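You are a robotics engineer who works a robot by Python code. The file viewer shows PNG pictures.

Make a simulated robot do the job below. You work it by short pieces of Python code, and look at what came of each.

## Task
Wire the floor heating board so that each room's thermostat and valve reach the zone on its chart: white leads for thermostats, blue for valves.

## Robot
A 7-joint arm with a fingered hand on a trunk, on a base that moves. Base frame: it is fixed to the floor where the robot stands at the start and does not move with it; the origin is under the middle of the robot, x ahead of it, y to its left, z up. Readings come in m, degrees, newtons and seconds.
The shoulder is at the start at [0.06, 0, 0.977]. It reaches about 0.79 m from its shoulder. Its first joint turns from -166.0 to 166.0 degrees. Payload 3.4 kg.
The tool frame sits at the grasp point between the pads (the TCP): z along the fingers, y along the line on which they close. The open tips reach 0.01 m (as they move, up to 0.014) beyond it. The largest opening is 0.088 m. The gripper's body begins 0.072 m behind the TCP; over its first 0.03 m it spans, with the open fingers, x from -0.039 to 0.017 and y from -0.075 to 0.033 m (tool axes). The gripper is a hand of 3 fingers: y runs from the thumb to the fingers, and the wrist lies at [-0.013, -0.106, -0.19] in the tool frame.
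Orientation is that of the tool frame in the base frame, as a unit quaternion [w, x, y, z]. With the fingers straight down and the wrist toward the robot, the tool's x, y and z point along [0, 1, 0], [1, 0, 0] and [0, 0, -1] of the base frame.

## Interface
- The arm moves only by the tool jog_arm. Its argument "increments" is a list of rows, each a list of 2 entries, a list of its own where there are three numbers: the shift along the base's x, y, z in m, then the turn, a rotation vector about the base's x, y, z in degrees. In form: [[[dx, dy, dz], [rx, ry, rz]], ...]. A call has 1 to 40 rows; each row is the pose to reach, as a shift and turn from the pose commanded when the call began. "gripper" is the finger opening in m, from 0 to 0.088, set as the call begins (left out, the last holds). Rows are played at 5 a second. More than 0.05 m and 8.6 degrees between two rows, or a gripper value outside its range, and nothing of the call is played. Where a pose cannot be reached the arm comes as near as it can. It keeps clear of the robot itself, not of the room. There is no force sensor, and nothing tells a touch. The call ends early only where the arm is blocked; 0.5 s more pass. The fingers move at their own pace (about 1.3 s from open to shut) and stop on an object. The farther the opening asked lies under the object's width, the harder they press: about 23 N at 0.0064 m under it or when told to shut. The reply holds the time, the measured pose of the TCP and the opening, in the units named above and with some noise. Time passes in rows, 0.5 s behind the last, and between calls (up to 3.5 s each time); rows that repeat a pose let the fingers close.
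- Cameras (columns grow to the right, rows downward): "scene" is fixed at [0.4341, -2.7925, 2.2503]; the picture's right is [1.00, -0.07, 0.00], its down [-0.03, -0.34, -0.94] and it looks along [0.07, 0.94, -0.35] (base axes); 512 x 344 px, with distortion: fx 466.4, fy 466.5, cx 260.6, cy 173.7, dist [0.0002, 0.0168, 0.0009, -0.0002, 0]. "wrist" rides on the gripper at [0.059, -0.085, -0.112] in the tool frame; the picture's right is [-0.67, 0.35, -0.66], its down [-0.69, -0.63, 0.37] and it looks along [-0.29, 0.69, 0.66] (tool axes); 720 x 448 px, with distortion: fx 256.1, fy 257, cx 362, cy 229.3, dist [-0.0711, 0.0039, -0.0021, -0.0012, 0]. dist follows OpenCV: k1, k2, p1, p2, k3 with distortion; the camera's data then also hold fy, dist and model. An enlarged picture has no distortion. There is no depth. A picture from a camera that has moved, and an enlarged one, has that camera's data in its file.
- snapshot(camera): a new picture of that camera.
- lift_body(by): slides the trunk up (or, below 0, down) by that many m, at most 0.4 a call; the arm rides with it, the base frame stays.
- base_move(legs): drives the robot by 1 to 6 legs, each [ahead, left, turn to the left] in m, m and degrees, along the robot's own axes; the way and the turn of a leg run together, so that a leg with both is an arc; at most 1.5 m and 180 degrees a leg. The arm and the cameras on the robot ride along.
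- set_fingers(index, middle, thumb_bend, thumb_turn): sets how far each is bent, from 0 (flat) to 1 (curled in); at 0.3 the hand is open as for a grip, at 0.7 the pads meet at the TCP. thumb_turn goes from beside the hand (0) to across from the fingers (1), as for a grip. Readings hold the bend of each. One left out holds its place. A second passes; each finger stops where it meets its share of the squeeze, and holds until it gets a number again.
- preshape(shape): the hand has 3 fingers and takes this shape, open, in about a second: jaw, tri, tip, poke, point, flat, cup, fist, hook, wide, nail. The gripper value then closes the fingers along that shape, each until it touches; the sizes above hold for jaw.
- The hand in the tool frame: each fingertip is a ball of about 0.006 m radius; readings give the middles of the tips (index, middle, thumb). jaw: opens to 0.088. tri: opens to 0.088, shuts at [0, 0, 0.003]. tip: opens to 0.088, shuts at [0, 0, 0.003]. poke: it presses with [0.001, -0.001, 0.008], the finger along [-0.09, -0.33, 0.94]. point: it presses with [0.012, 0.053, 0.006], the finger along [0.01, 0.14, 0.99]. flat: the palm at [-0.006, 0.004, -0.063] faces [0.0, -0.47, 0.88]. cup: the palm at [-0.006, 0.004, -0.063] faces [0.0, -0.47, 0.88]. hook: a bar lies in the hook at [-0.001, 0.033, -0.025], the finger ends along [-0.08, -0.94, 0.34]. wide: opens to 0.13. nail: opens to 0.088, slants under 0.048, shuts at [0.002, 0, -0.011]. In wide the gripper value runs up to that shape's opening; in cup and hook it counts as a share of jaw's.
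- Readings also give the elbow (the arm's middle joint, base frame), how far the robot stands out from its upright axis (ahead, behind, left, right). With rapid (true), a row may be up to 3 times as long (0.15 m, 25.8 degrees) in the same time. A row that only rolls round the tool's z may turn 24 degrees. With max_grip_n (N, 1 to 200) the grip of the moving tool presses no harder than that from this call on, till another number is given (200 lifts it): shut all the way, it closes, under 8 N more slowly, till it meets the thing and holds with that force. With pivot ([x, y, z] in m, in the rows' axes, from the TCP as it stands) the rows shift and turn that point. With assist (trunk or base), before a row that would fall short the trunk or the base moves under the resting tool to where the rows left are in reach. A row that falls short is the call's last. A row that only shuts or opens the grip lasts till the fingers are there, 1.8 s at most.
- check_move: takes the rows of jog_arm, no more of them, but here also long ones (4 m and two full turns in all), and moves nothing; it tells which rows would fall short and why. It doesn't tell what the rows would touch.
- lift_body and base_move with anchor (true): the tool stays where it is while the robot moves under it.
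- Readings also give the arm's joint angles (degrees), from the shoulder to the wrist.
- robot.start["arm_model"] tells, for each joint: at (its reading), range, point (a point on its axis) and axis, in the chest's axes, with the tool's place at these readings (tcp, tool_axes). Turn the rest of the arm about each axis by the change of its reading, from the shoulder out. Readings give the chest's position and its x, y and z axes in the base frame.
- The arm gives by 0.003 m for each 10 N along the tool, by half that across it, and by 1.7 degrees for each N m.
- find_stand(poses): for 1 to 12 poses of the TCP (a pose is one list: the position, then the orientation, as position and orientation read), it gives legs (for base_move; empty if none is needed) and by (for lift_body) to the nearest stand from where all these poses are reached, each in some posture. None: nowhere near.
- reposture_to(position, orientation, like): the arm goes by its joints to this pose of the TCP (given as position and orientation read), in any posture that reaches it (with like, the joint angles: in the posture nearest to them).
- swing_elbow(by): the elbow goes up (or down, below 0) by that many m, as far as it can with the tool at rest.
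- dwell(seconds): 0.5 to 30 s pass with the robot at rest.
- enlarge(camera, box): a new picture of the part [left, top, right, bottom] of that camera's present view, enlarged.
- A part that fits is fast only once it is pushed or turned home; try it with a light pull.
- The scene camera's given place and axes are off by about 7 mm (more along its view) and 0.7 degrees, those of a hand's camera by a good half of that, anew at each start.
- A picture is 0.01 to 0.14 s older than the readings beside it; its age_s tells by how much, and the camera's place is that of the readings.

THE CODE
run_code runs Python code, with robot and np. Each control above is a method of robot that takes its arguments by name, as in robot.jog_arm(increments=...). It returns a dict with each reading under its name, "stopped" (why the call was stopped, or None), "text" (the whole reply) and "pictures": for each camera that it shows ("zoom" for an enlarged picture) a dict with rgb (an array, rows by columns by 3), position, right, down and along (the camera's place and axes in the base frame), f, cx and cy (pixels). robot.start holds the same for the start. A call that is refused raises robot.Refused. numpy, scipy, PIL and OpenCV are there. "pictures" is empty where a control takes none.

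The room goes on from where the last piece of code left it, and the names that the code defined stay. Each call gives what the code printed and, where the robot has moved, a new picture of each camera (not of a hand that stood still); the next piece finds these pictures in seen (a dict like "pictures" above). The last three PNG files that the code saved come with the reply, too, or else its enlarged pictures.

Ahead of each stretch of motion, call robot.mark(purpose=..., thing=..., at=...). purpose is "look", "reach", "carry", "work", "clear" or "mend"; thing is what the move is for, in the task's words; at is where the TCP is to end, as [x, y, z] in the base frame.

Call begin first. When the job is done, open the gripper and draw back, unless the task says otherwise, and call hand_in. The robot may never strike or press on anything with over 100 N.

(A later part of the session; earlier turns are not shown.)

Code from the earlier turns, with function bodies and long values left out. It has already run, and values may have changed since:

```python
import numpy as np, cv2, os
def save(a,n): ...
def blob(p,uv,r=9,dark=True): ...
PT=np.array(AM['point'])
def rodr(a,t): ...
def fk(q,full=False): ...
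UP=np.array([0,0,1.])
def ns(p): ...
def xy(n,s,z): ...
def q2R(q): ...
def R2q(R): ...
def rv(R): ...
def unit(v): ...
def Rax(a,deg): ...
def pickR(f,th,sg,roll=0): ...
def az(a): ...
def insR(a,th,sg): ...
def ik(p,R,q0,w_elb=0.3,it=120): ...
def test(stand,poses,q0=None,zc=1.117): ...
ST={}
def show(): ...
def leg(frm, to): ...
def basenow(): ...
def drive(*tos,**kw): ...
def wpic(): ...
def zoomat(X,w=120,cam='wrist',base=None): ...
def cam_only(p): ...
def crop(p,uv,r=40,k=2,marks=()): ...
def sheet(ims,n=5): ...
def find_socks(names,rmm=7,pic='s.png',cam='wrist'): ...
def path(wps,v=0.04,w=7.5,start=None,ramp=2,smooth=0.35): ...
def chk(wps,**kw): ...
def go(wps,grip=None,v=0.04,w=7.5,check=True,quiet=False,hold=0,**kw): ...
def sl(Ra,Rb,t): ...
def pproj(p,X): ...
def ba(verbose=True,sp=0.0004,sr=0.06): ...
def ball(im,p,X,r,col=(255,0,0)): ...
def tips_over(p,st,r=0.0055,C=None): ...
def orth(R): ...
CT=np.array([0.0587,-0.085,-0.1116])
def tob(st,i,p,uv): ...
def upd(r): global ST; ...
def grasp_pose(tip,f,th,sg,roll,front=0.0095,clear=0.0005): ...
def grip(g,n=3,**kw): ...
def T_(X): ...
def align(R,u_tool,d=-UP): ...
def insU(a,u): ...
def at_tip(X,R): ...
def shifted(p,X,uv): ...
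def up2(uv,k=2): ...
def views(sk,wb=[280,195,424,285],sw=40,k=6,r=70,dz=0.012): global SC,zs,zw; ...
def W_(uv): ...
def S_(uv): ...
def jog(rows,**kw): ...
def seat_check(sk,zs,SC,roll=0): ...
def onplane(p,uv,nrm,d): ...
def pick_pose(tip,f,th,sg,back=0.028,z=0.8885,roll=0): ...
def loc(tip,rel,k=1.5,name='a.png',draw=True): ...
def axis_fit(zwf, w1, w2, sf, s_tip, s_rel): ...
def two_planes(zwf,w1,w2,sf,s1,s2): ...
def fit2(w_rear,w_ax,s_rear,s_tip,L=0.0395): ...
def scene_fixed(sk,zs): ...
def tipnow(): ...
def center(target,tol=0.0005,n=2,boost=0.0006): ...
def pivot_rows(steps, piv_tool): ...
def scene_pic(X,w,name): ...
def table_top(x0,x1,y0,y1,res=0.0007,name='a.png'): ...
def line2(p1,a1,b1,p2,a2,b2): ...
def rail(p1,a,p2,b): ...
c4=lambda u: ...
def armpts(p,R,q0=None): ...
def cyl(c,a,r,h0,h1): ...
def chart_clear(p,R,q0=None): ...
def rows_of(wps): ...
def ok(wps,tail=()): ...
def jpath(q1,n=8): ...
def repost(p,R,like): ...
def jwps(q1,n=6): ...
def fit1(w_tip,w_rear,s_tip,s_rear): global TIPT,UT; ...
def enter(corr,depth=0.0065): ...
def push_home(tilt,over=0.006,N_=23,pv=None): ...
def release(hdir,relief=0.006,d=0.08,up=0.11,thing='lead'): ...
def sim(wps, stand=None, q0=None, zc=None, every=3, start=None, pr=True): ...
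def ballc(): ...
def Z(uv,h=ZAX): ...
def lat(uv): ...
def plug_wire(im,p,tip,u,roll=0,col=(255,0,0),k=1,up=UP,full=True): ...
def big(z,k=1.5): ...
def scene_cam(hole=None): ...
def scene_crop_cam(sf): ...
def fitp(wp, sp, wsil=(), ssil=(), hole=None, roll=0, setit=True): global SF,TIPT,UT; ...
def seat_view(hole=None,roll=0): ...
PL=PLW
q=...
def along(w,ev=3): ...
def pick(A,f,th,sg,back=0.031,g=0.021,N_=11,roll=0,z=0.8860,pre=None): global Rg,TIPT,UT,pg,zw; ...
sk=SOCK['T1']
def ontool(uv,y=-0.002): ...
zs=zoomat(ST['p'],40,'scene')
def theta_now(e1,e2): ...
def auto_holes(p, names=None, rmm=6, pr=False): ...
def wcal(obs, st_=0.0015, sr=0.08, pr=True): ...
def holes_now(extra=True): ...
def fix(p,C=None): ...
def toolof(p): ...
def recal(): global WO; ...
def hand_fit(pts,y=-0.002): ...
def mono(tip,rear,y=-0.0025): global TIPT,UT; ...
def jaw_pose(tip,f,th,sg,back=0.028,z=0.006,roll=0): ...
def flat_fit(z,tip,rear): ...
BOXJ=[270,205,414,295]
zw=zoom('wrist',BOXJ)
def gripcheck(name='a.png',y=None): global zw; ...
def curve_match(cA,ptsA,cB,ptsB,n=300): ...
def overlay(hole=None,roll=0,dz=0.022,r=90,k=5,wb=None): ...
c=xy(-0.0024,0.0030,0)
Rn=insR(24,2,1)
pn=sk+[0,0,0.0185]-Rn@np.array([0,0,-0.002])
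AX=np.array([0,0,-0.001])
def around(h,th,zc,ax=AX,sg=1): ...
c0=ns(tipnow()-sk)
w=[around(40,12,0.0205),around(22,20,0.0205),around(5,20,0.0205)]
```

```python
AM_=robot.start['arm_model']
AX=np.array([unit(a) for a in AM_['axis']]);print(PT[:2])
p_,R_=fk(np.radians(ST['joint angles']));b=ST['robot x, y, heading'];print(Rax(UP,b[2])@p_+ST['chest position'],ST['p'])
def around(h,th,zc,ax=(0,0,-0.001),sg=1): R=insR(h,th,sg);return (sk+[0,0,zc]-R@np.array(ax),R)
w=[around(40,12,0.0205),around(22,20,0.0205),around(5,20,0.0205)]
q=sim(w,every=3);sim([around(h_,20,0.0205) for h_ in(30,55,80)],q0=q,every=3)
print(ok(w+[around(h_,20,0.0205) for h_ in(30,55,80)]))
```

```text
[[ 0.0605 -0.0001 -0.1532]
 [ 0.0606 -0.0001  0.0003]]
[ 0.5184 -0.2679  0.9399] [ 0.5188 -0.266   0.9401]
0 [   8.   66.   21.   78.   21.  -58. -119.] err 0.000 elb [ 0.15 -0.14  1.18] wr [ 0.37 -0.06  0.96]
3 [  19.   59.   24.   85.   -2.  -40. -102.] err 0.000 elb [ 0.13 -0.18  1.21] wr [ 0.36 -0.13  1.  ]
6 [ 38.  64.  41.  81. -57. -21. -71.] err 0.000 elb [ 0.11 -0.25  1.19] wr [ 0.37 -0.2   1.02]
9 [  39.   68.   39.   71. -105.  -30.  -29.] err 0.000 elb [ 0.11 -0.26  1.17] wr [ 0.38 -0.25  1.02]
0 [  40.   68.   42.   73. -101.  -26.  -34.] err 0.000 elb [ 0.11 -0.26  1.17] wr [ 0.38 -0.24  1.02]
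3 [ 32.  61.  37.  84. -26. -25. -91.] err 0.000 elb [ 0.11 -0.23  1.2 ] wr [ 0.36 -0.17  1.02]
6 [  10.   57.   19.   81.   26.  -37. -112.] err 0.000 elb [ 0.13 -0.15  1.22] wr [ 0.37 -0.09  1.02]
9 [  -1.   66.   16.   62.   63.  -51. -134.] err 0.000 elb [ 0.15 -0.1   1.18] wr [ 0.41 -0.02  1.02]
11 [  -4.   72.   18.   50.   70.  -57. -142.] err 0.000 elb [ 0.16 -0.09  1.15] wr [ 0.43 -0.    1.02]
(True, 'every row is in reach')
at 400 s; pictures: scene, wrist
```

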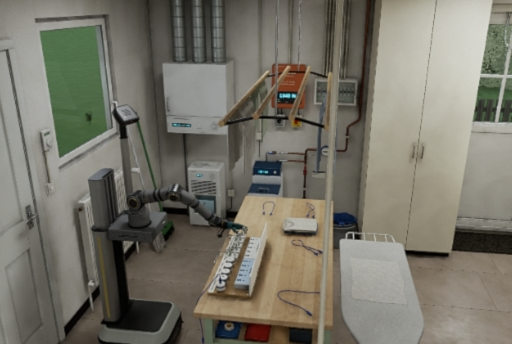

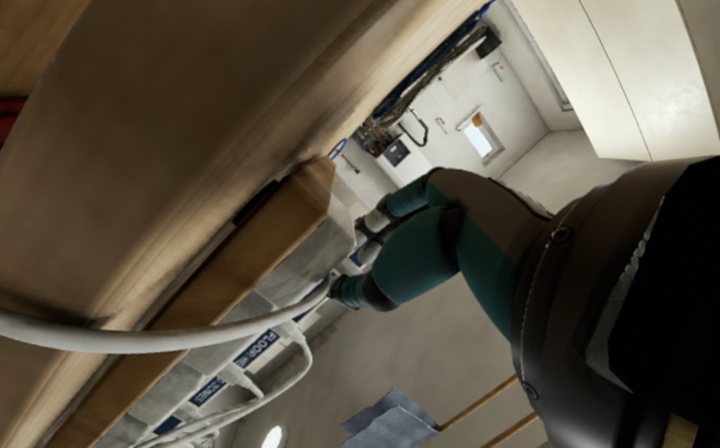

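```python
go([around(48,12,0.0205),around(34,16,0.0205),around(20,16,0.0205)],w=6)
print('axis in tool',T_(sk+[0,0,0.0205]))
def seat_view(hole=None,roll=0,up=0,wb=None):
    views(sk,wb=BOXJ if wb is None else wb,dz=0.022,r=90,k=5);sf=scene_cam(hole);T=sk-[0,0,PL['pin']-up];im=crop(zs,*SC)
    save(plug_wire(big(zw),fix(zw),T,-UP,roll,k=1.5),'a.png')
    save(np.hstack([im[:,200:750],plug_wire(im.copy(),scene_crop_cam(sf),T,-UP,roll)[:,200:750]]),'b.png')
seat_view((453,656),up=0.006)
```

```text
t 403.5 stop None tcp ns [ 0.5639 -0.1538  0.9446] gap 0.0226 q [37.5, 64.2, 40.3, 83.3, -47.4, -26.3, -81.2] elbow [ 0.11 -0.25  1.19] base [-0.16  -0.115] -0.1
  tips [[0.0046, 0.0174, 0.0035], [-0.0096, 0.0171, 0.0029], [0.0, -0.0173, 0.0024]] bend [0.6, 0.6, 0.58, 1.0] out [0.743, 0.269, 0.272, 0.28]
  err mm [-1.3  1.3  0.4] deg [ 0.12  0.14 -0.2 ] rows 9
axis in tool [-0.1 -0.8  0.7]
sock in wrist pic [385.5312 307.5378] in scene pic [450.9791 657.5751]
at 404 s; pictures: scene, wrist, a.png, b.png
```

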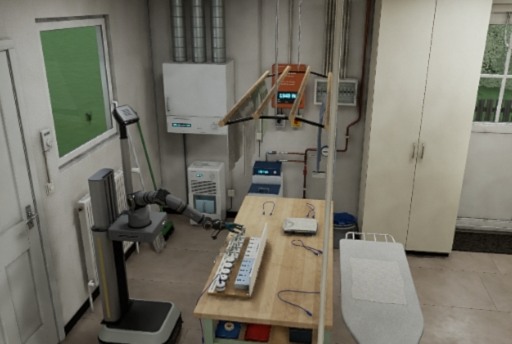

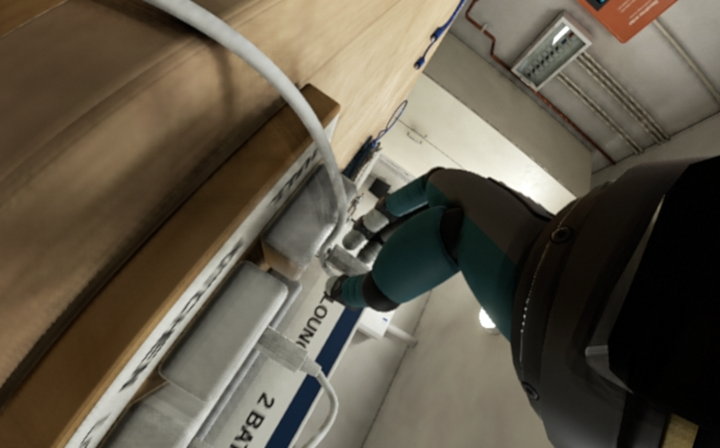

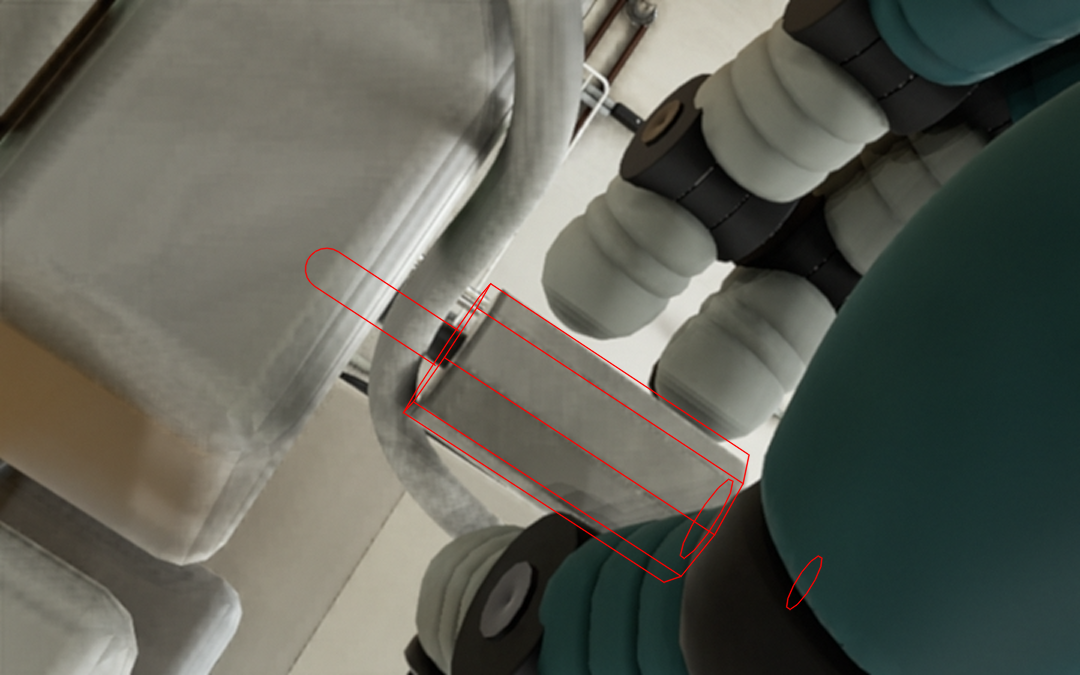

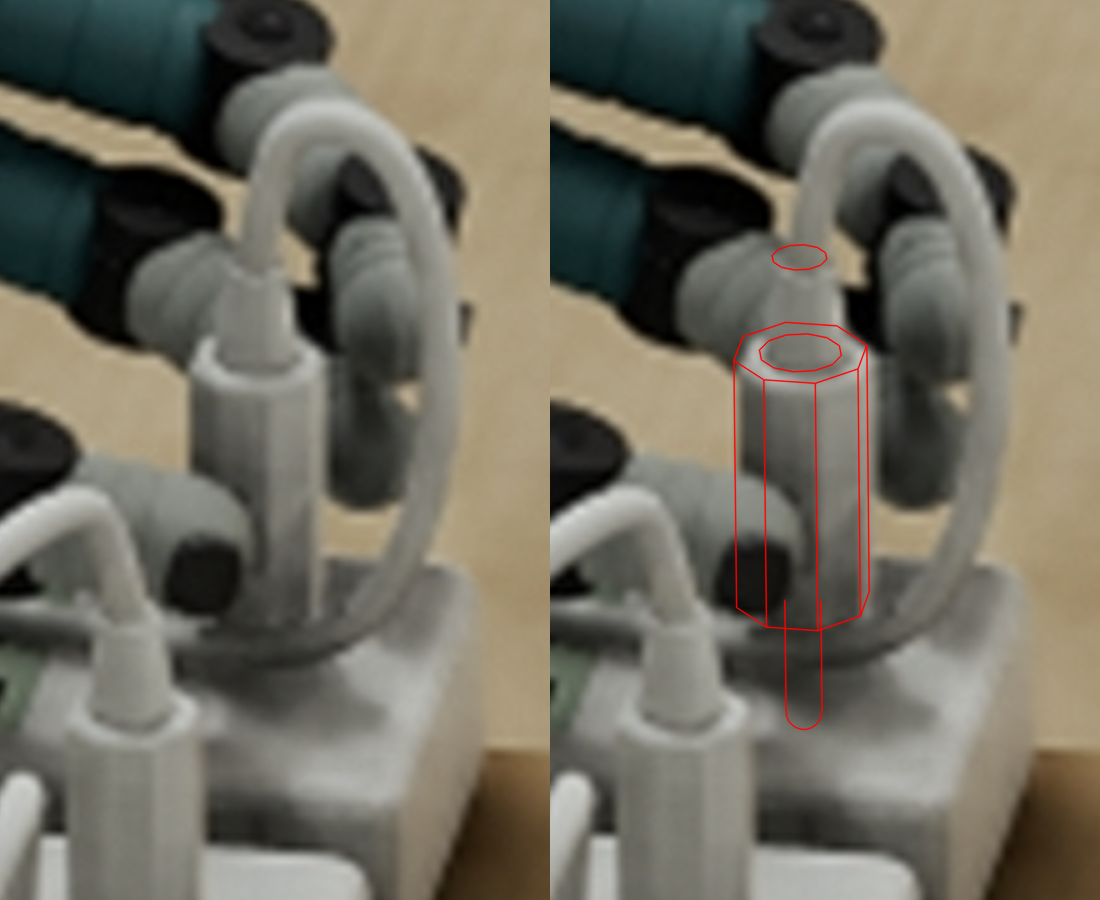

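```python
d=ST['R'][:,2]*0.002;d[2]=0
upd(robot.jog_arm(increments=[[d.tolist(),[0,0,0]]],gripper=0.0,max_grip_n=13));show()
axT=ST['R'].T@(sk+[0,0,0.0205]-ST['p']);print(axT)
R_=ST['R'].copy()
w=[(sk+[0,0,0.0208]-Rax(UP,-a_)@R_@axT,Rax(UP,-a_)@R_) for a_ in(22,44,66)]
go(w,w=6.5)
seat_view((453,656),up=0.006);s3=scene_pic(xy(0.52,-0.16,0.93),50,'c.png')
```

```text
t 404.3 stop None tcp ns [ 0.5654 -0.1548  0.9434] gap 0.0096 q [37.4, 64.4, 40.4, 82.9, -47.7, -26.1, -80.8] elbow [ 0.11 -0.25  1.19] base [-0.16  -0.115] -0.1
  tips [[0.0049, 0.0089, 0.0041], [-0.0087, 0.0086, 0.0036], [-0.0005, -0.0133, 0.0015]] bend [0.66, 0.68, 0.63, 1.0] out [0.741, 0.269, 0.272, 0.28]
[-0.0007 -0.0003 -0.0014]
t 407.6 stop None tcp ns [ 0.5657 -0.1603  0.9457] gap 0.0024 q [-5.9, 83.6, 25.3, 31.4, 66.8, -65.0, -151.4] elbow [ 0.16 -0.08  1.1 ] base [-0.16  -0.115] -0.1
  tips [[0.0038, 0.0039, 0.0037], [-0.0087, 0.0009, 0.001], [-0.0013, -0.0067, 0.0007]] bend [0.71, 0.72, 0.67, 1.0] out [0.761, 0.269, 0.272, 0.28]
  err mm [ 1.1 -4.5  2. ] deg [-0.17 -0.27 -0.03] rows 13
sock in wrist pic [399.197  263.7919] in scene pic [450.9791 657.5751]
at 409 s; pictures: scene, wrist, a.png, b.png, c.png
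```

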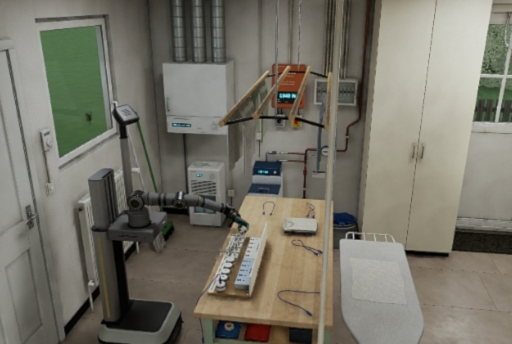

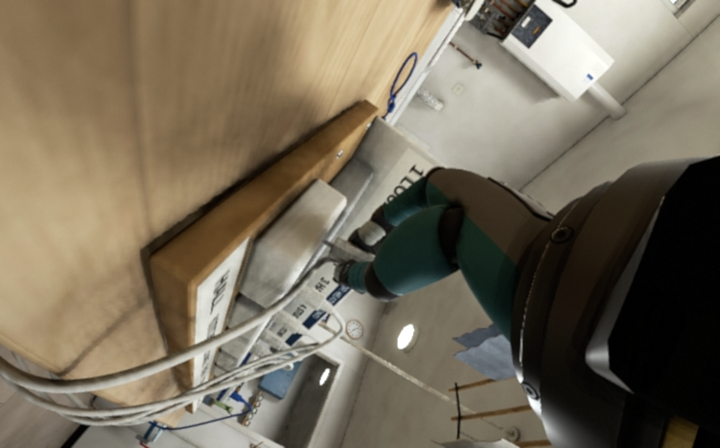

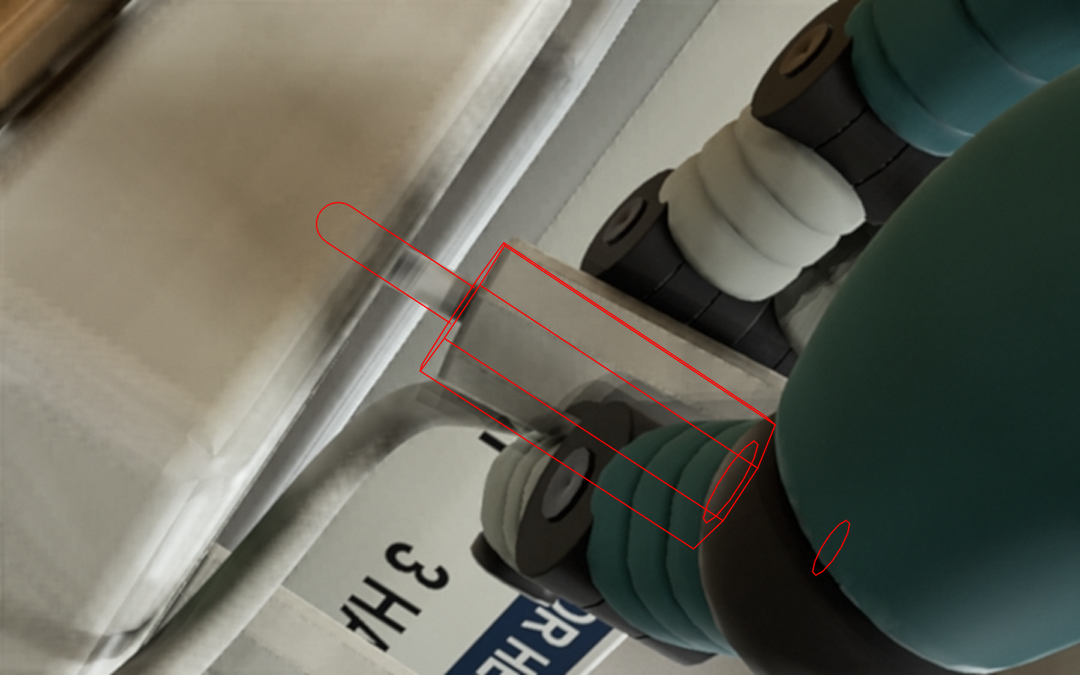

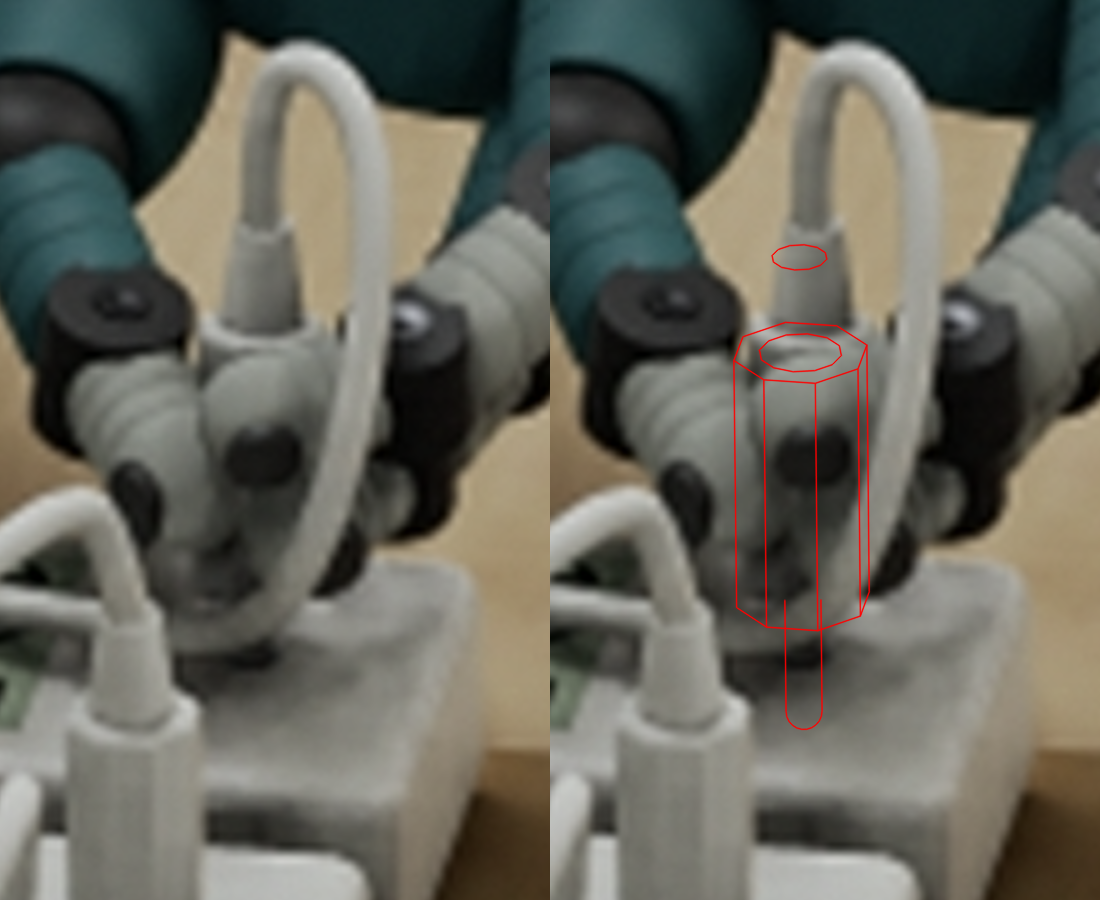

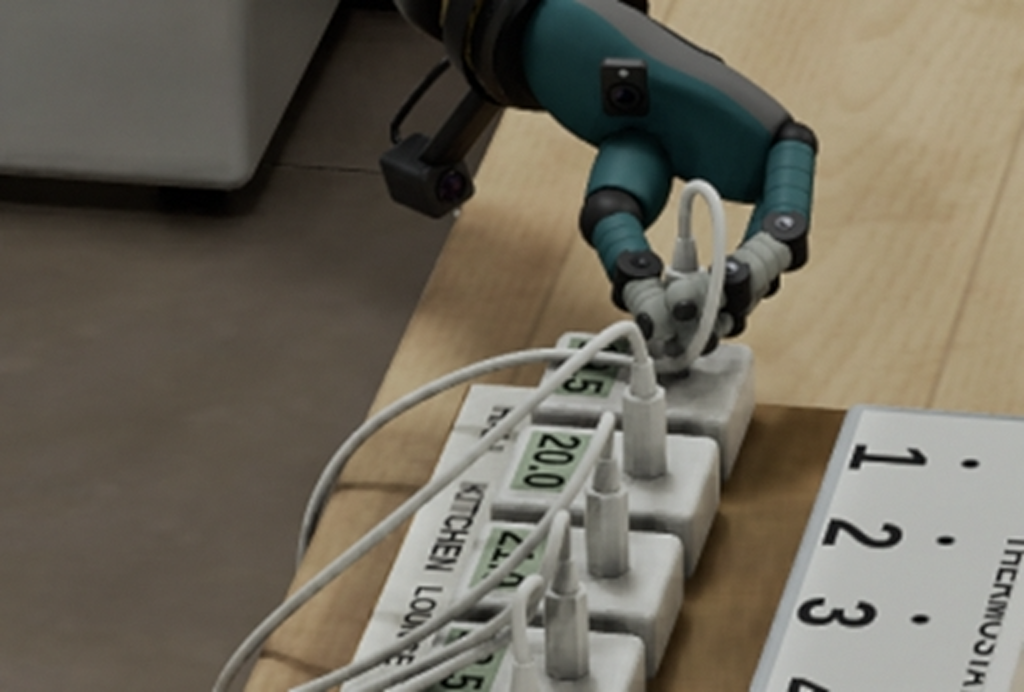

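```python
X=sk+[0,0,0.0215];print('axis in tool',T_(X))
d=X-(ST['p']+ST['R']@np.array([0,-0.0015,0.0]));print(ns(d))
upd(robot.jog_arm(increments=[[(d*0.1).tolist(),[0,0,0]],[(d*0.6).tolist(),[0,0,0]],[d.tolist(),[0,0,0]]],gripper=0.019));show()
print('axis in tool',T_(X))
seat_view((453,656),up=0.0075)
```

```text
axis in tool [ 1.8 -1.1 -5.4]
[ 0.      0.0057 -0.0002]
t 411.2 stop None tcp ns [ 0.5659 -0.1512  0.9445] gap 0.0188 q [-7.3, 85.2, 25.7, 28.3, 67.2, -65.2, -152.8] elbow [ 0.16 -0.07  1.09] base [-0.16  -0.115] -0.1
  tips [[0.0051, 0.0158, 0.0025], [-0.0085, 0.0156, 0.0033], [0.0004, -0.0173, 0.0024]] bend [0.61, 0.62, 0.62, 1.0] out [0.771, 0.269, 0.272, 0.28]
axis in tool [-1.9 -1.8  3. ]
sock in wrist pic [369.9803 333.8533] in scene pic [450.9791 657.5751]
at 411 s; pictures: scene, wrist, a.png, b.png
```

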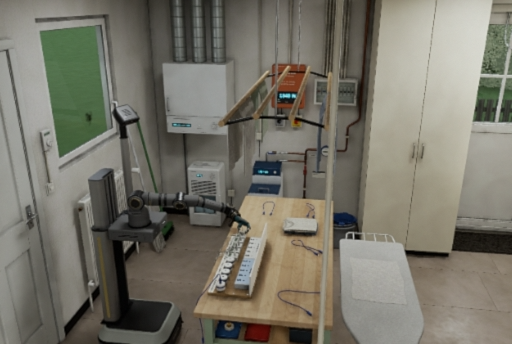

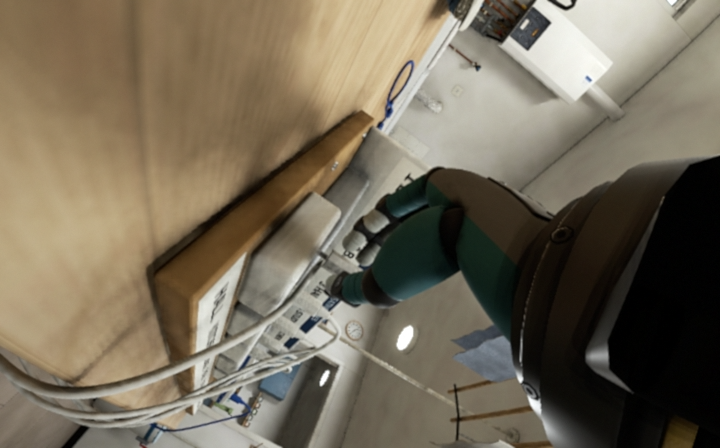

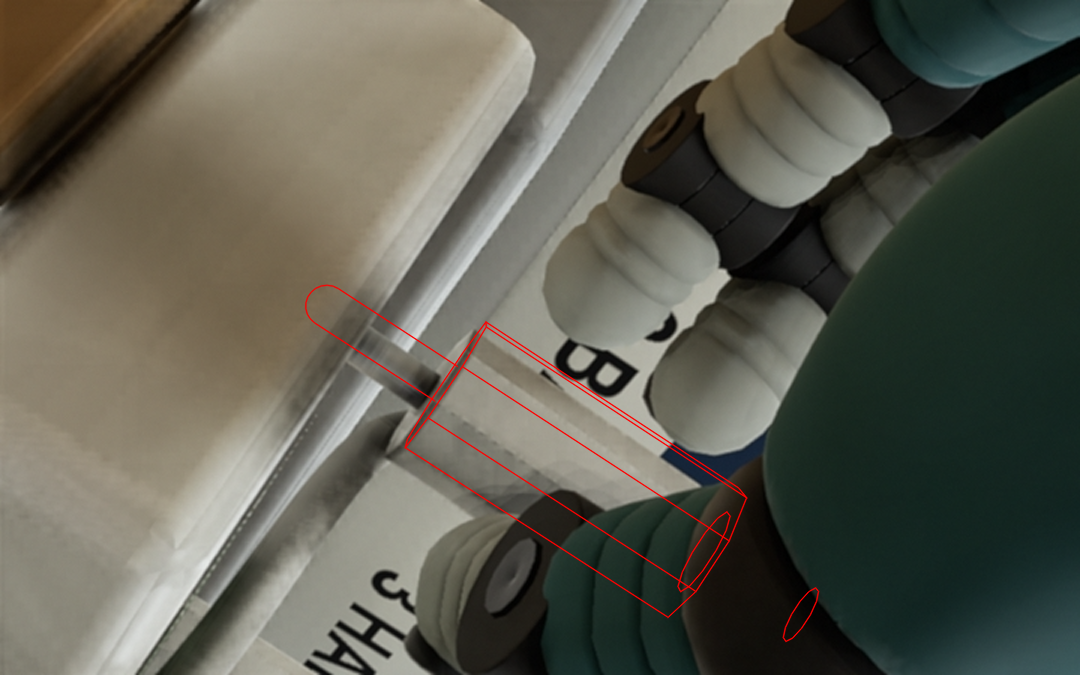

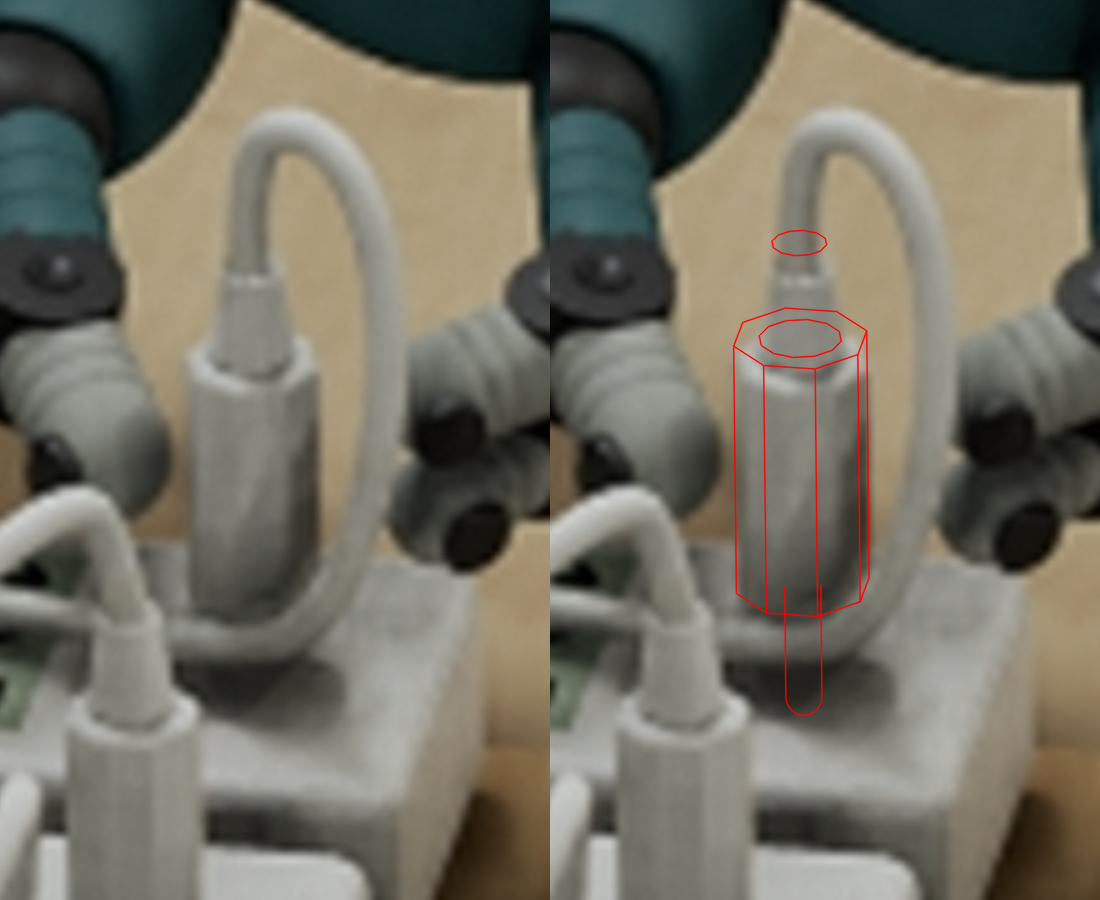

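```python
SF=scene_cam((453,656))
for X_,e in curve_match(fix(zw),[W_(p) for p in [(395,437),(350,462),(300,510),(250,575),(200,640)]],SF,[S_(p) for p in [(590,400),(580,490),(545,580),(495,635),(430,647),(370,635),(280,618),(200,605),(100,600),(0,600)]]): print((ns(X_-sk)*1e3).round(1),round(e*1e3,1))
UT=ST['R'].T@-UP;TIPT=ST['R'].T@(sk-[0,0,0.007]-ST['p'])
T,u=fitp(dict(front=(436,390)),dict(rel=(451,277),rear=(452,362)),wsil=[[(480,335),(690,478)]],ssil=[[(519,380),(520,560)],[(388,380),(390,560)]],hole=(453,656),setit=False)
```

```text
[  0.9 -11.1   6.9] 0.0
[-8.3 -4.9  4.4] 0.0
[-17.8  -0.2   3. ] 0.0
[-26.2   2.1   2.5] 0.0
[-32.9   2.7   2. ] 0.0
res [ 0.   1.   0.6 -1.7  0.5 -0.2  0.3 -0.5  0.5 -0.5  0.1 -0.1  0.1  0.1 -0.1 -0.3]
u ns [-0.0092  0.0432 -0.999 ] u tool [ 0.972  -0.0106  0.2347] th 13.6 tip tool [24.5 -1.6 12.5] tip-sock [ 0.5 -1.8 -6.5] sd [0.38 0.53 0.26]
at 411 s; pictures: a.png, b.png
```

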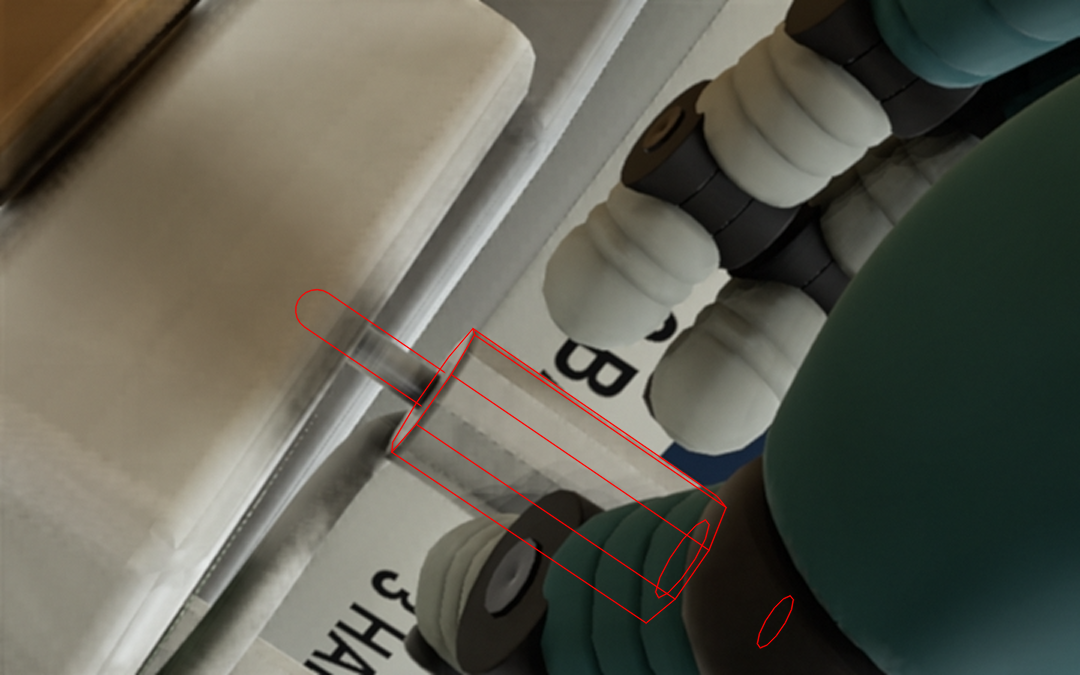

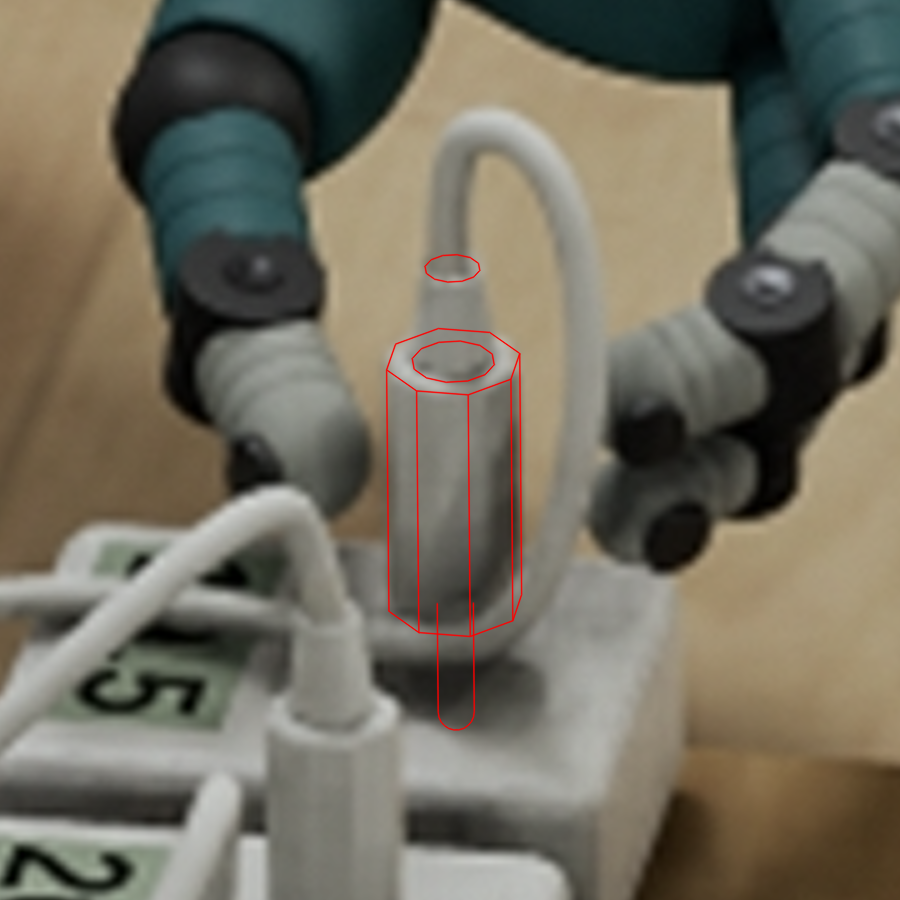

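```python
robot.mark(purpose='work',thing='white plug into the HALL thermostat',at=(sk+[0,0,0.015]).tolist())
zh=unit(ST['R'][:,2]*[1,1,0])
jog([zh*0.0048+[0,0,0.001]])
seat_view((453,656),up=0.007)
```

```text
t 411.8 stop None tcp ns [ 0.5659 -0.1537  0.9457] gap 0.0188 q [-6.5, 84.0, 25.5, 30.4, 66.9, -65.1, -152.0] elbow [ 0.16 -0.07  1.1 ] base [-0.16  -0.115] -0.1
  tips [[0.0051, 0.0158, 0.0025], [-0.0085, 0.0156, 0.0033], [0.0004, -0.0173, 0.0024]] bend [0.61, 0.62, 0.62, 1.0] out [0.771, 0.269, 0.272, 0.28]
sock in wrist pic [368.4964 309.2437] in scene pic [450.9791 657.5751]
at 412 s; pictures: scene, wrist, a.png, b.png
```

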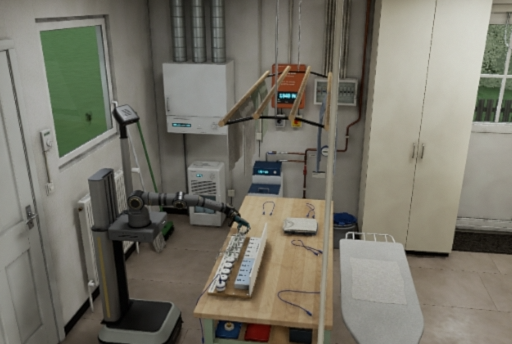

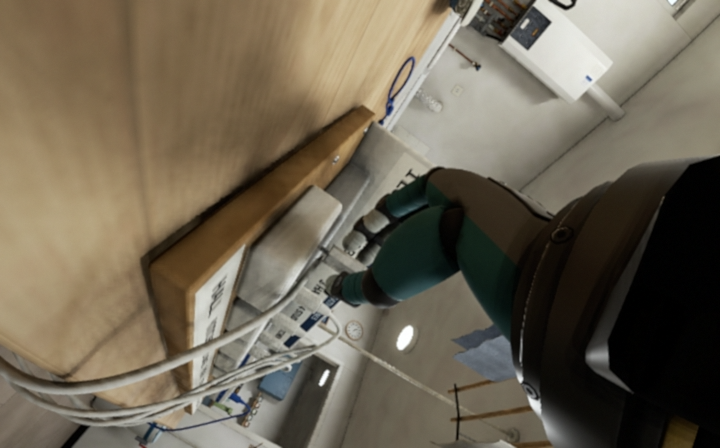

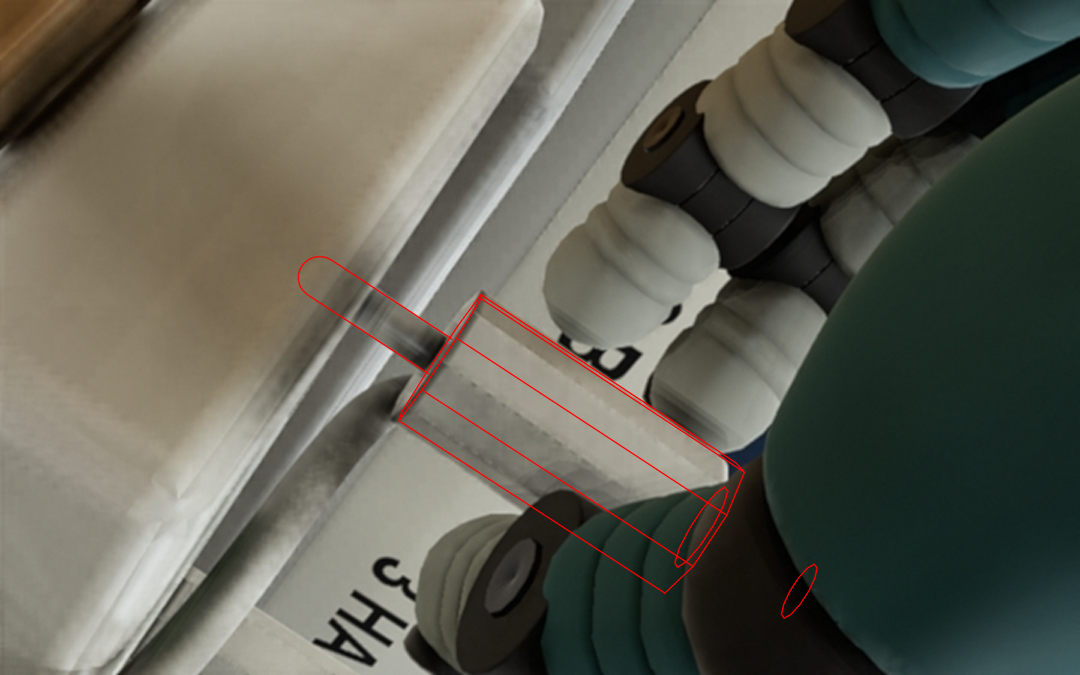

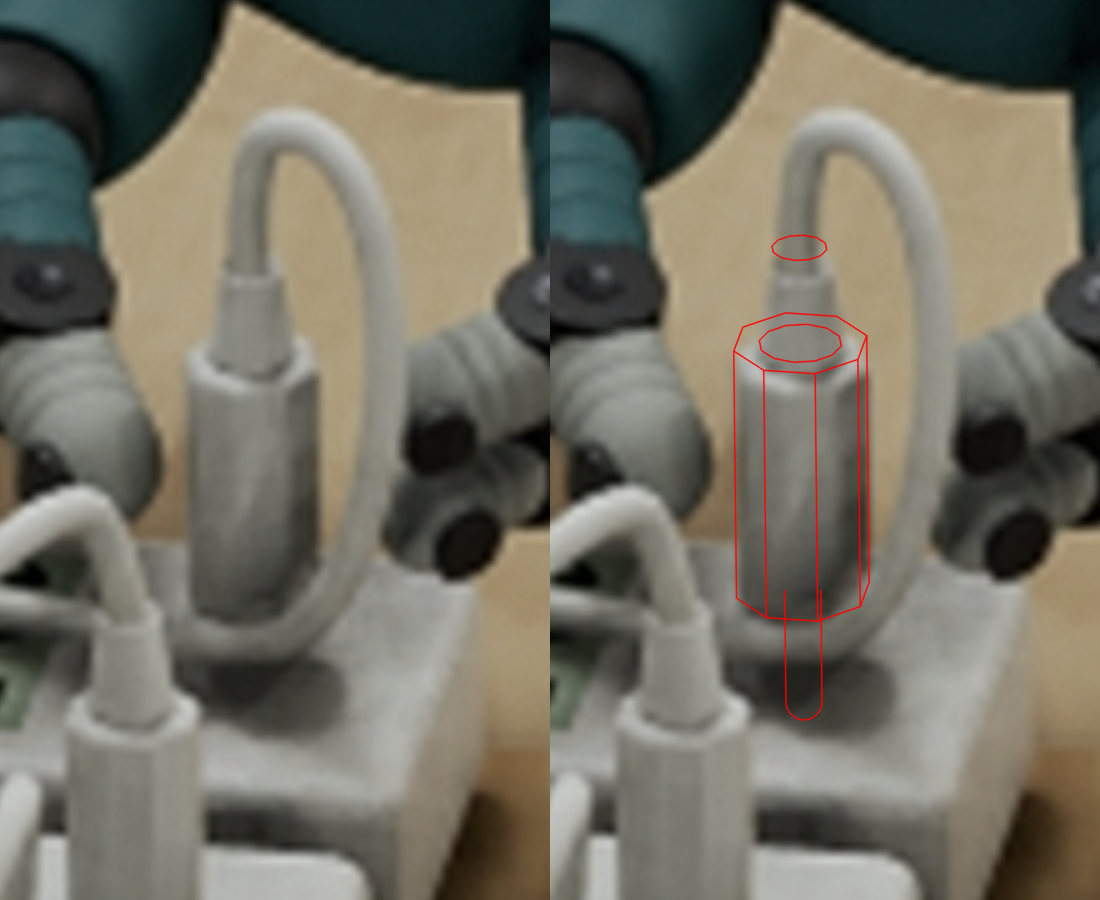

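```python
print(T_(sk+[0,0,0.0215]));p1=ST['p'].copy()
jog([[0,0,0],[0,0,0],[0,0,0],[0,0,-0.002],[0,0,-0.006],[0,0,-0.010],[0,0,-0.0145]],gripper=0.0,max_grip_n=20)
print((ns(ST['p']-p1)*1e3).round(1));seat_view((453,656))
```

```text
[-0.  -1.7  0.9]
t 414.4 stop None tcp ns [ 0.566  -0.1616  0.936 ] gap 0.0057 q [-6.8, 86.9, 25.2, 27.0, 66.6, -64.3, -151.9] elbow [ 0.16 -0.07  1.09] base [-0.16  -0.115] -0.1
  tips [[0.001, 0.0069, 0.0019], [-0.0095, 0.0035, 0.0014], [-0.006, -0.0035, 0.0001]] bend [0.7, 0.71, 0.69, 1.0] out [0.763, 0.269, 0.272, 0.28]
[ 0.1 -7.9 -9.7]
sock in wrist pic [504.8378 325.4754] in scene pic [450.9791 657.5751]
at 414 s; pictures: scene, wrist, a.png, b.png
```

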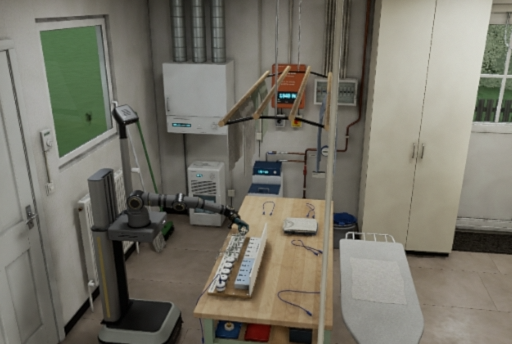

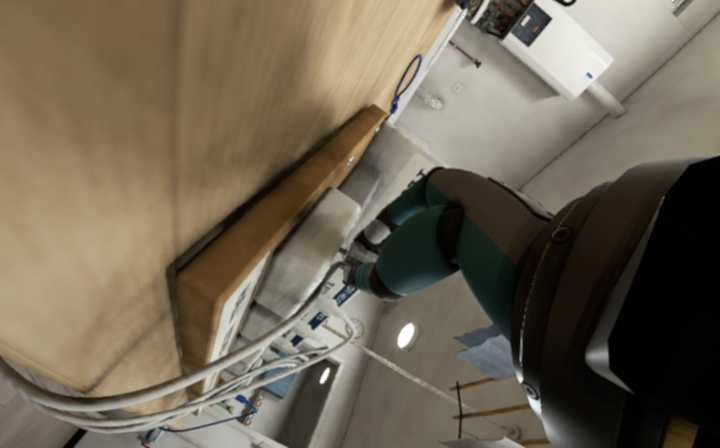

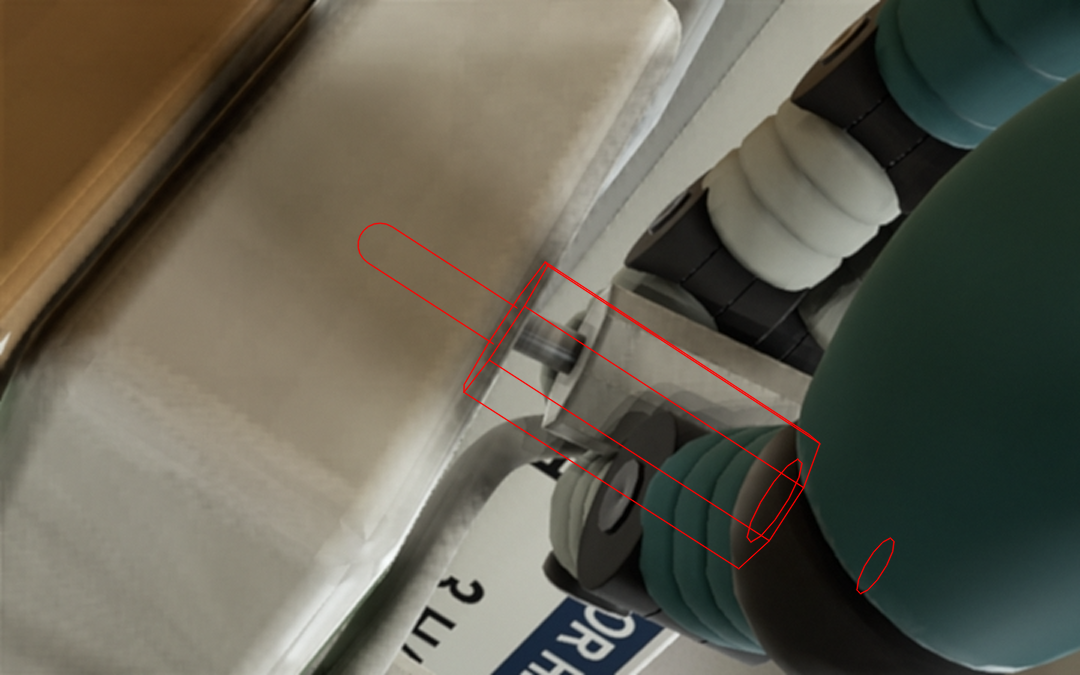

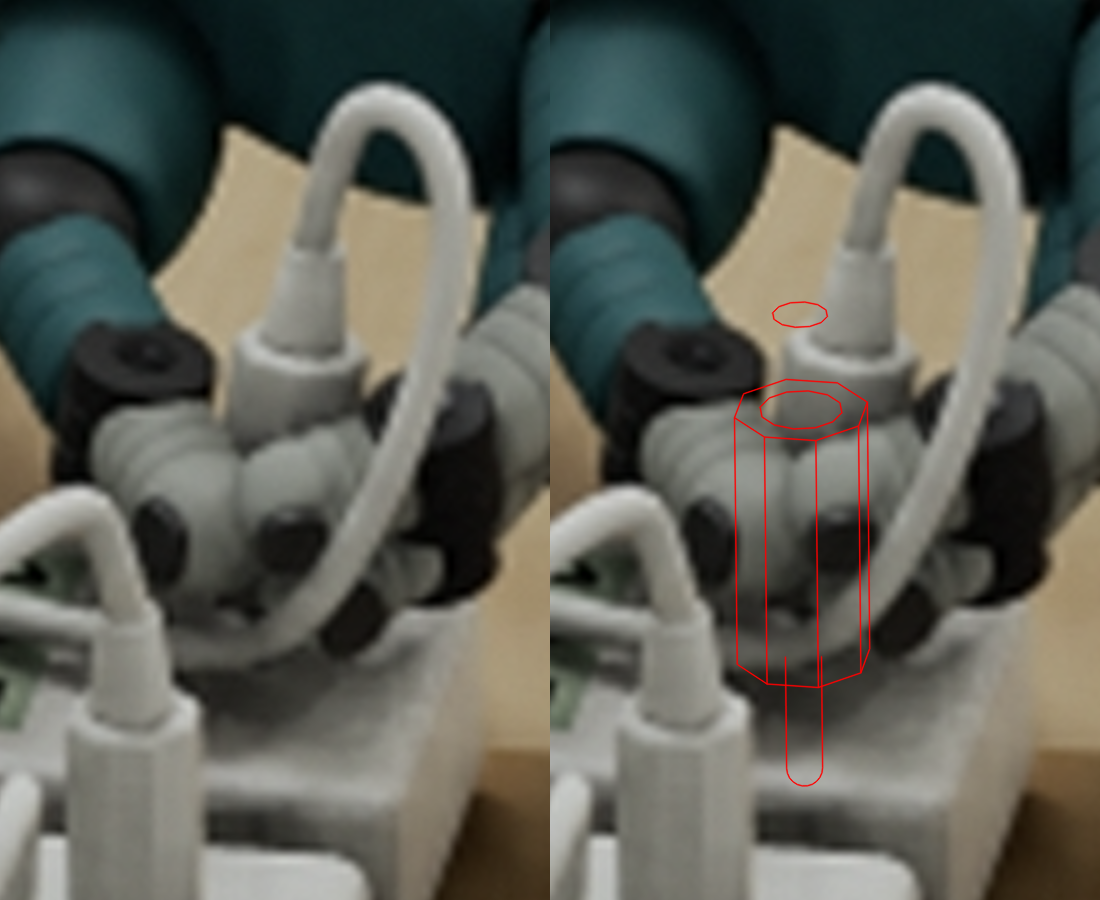

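```python
robot.mark(purpose='mend',thing='white plug standing proud in the HALL thermostat',at=(sk+[0,0,0.021]).tolist())
upd(robot.jog_arm(increments=[[[0,0,0.005],[0,0,0]],[(-zh*0.003+[0,0,0.012]).tolist(),[0,0,0]]],gripper=0.020));show()
ax=(0,-0.001,0.0032)
go([around(72,10,0.0215,ax),around(54,2,0.0212,ax)],w=6)
print(T_(sk+[0,0,0.0212]));seat_view((453,656),up=0.007)
```

```text
t 415.3 stop None tcp ns [ 0.5662 -0.1523  0.9425] gap 0.0211 q [-7.0, 84.9, 25.5, 29.3, 67.0, -65.2, -152.1] elbow [ 0.16 -0.07  1.09] base [-0.16  -0.115] -0.1
  tips [[0.005, 0.0165, 0.0041], [-0.01, 0.0173, 0.0038], [0.0009, -0.019, 0.0029]] bend [0.6, 0.59, 0.59, 1.0] out [0.772, 0.269, 0.272, 0.28]
t 417.6 stop None tcp ns [ 0.5601 -0.1514  0.9449] gap 0.0204 q [2.6, 63.7, 13.2, 78.8, 24.3, -57.0, -114.9] elbow [ 0.15 -0.12  1.18] base [-0.16  -0.115] -0.1
  tips [[0.0048, 0.0165, 0.0029], [-0.0087, 0.0155, 0.0023], [0.0, -0.0172, 0.0027]] bend [0.61, 0.61, 0.61, 1.0] out [0.749, 0.269, 0.272, 0.28]
  err mm [-3.1  0.2 -0.3] deg [-0.22  0.32 -0.05] rows 8
[-0.4  1.4  5.2]
sock in wrist pic [392.5148 276.7682] in scene pic [450.9791 657.5751]
at 418 s; pictures: scene, wrist, a.png, b.png
```

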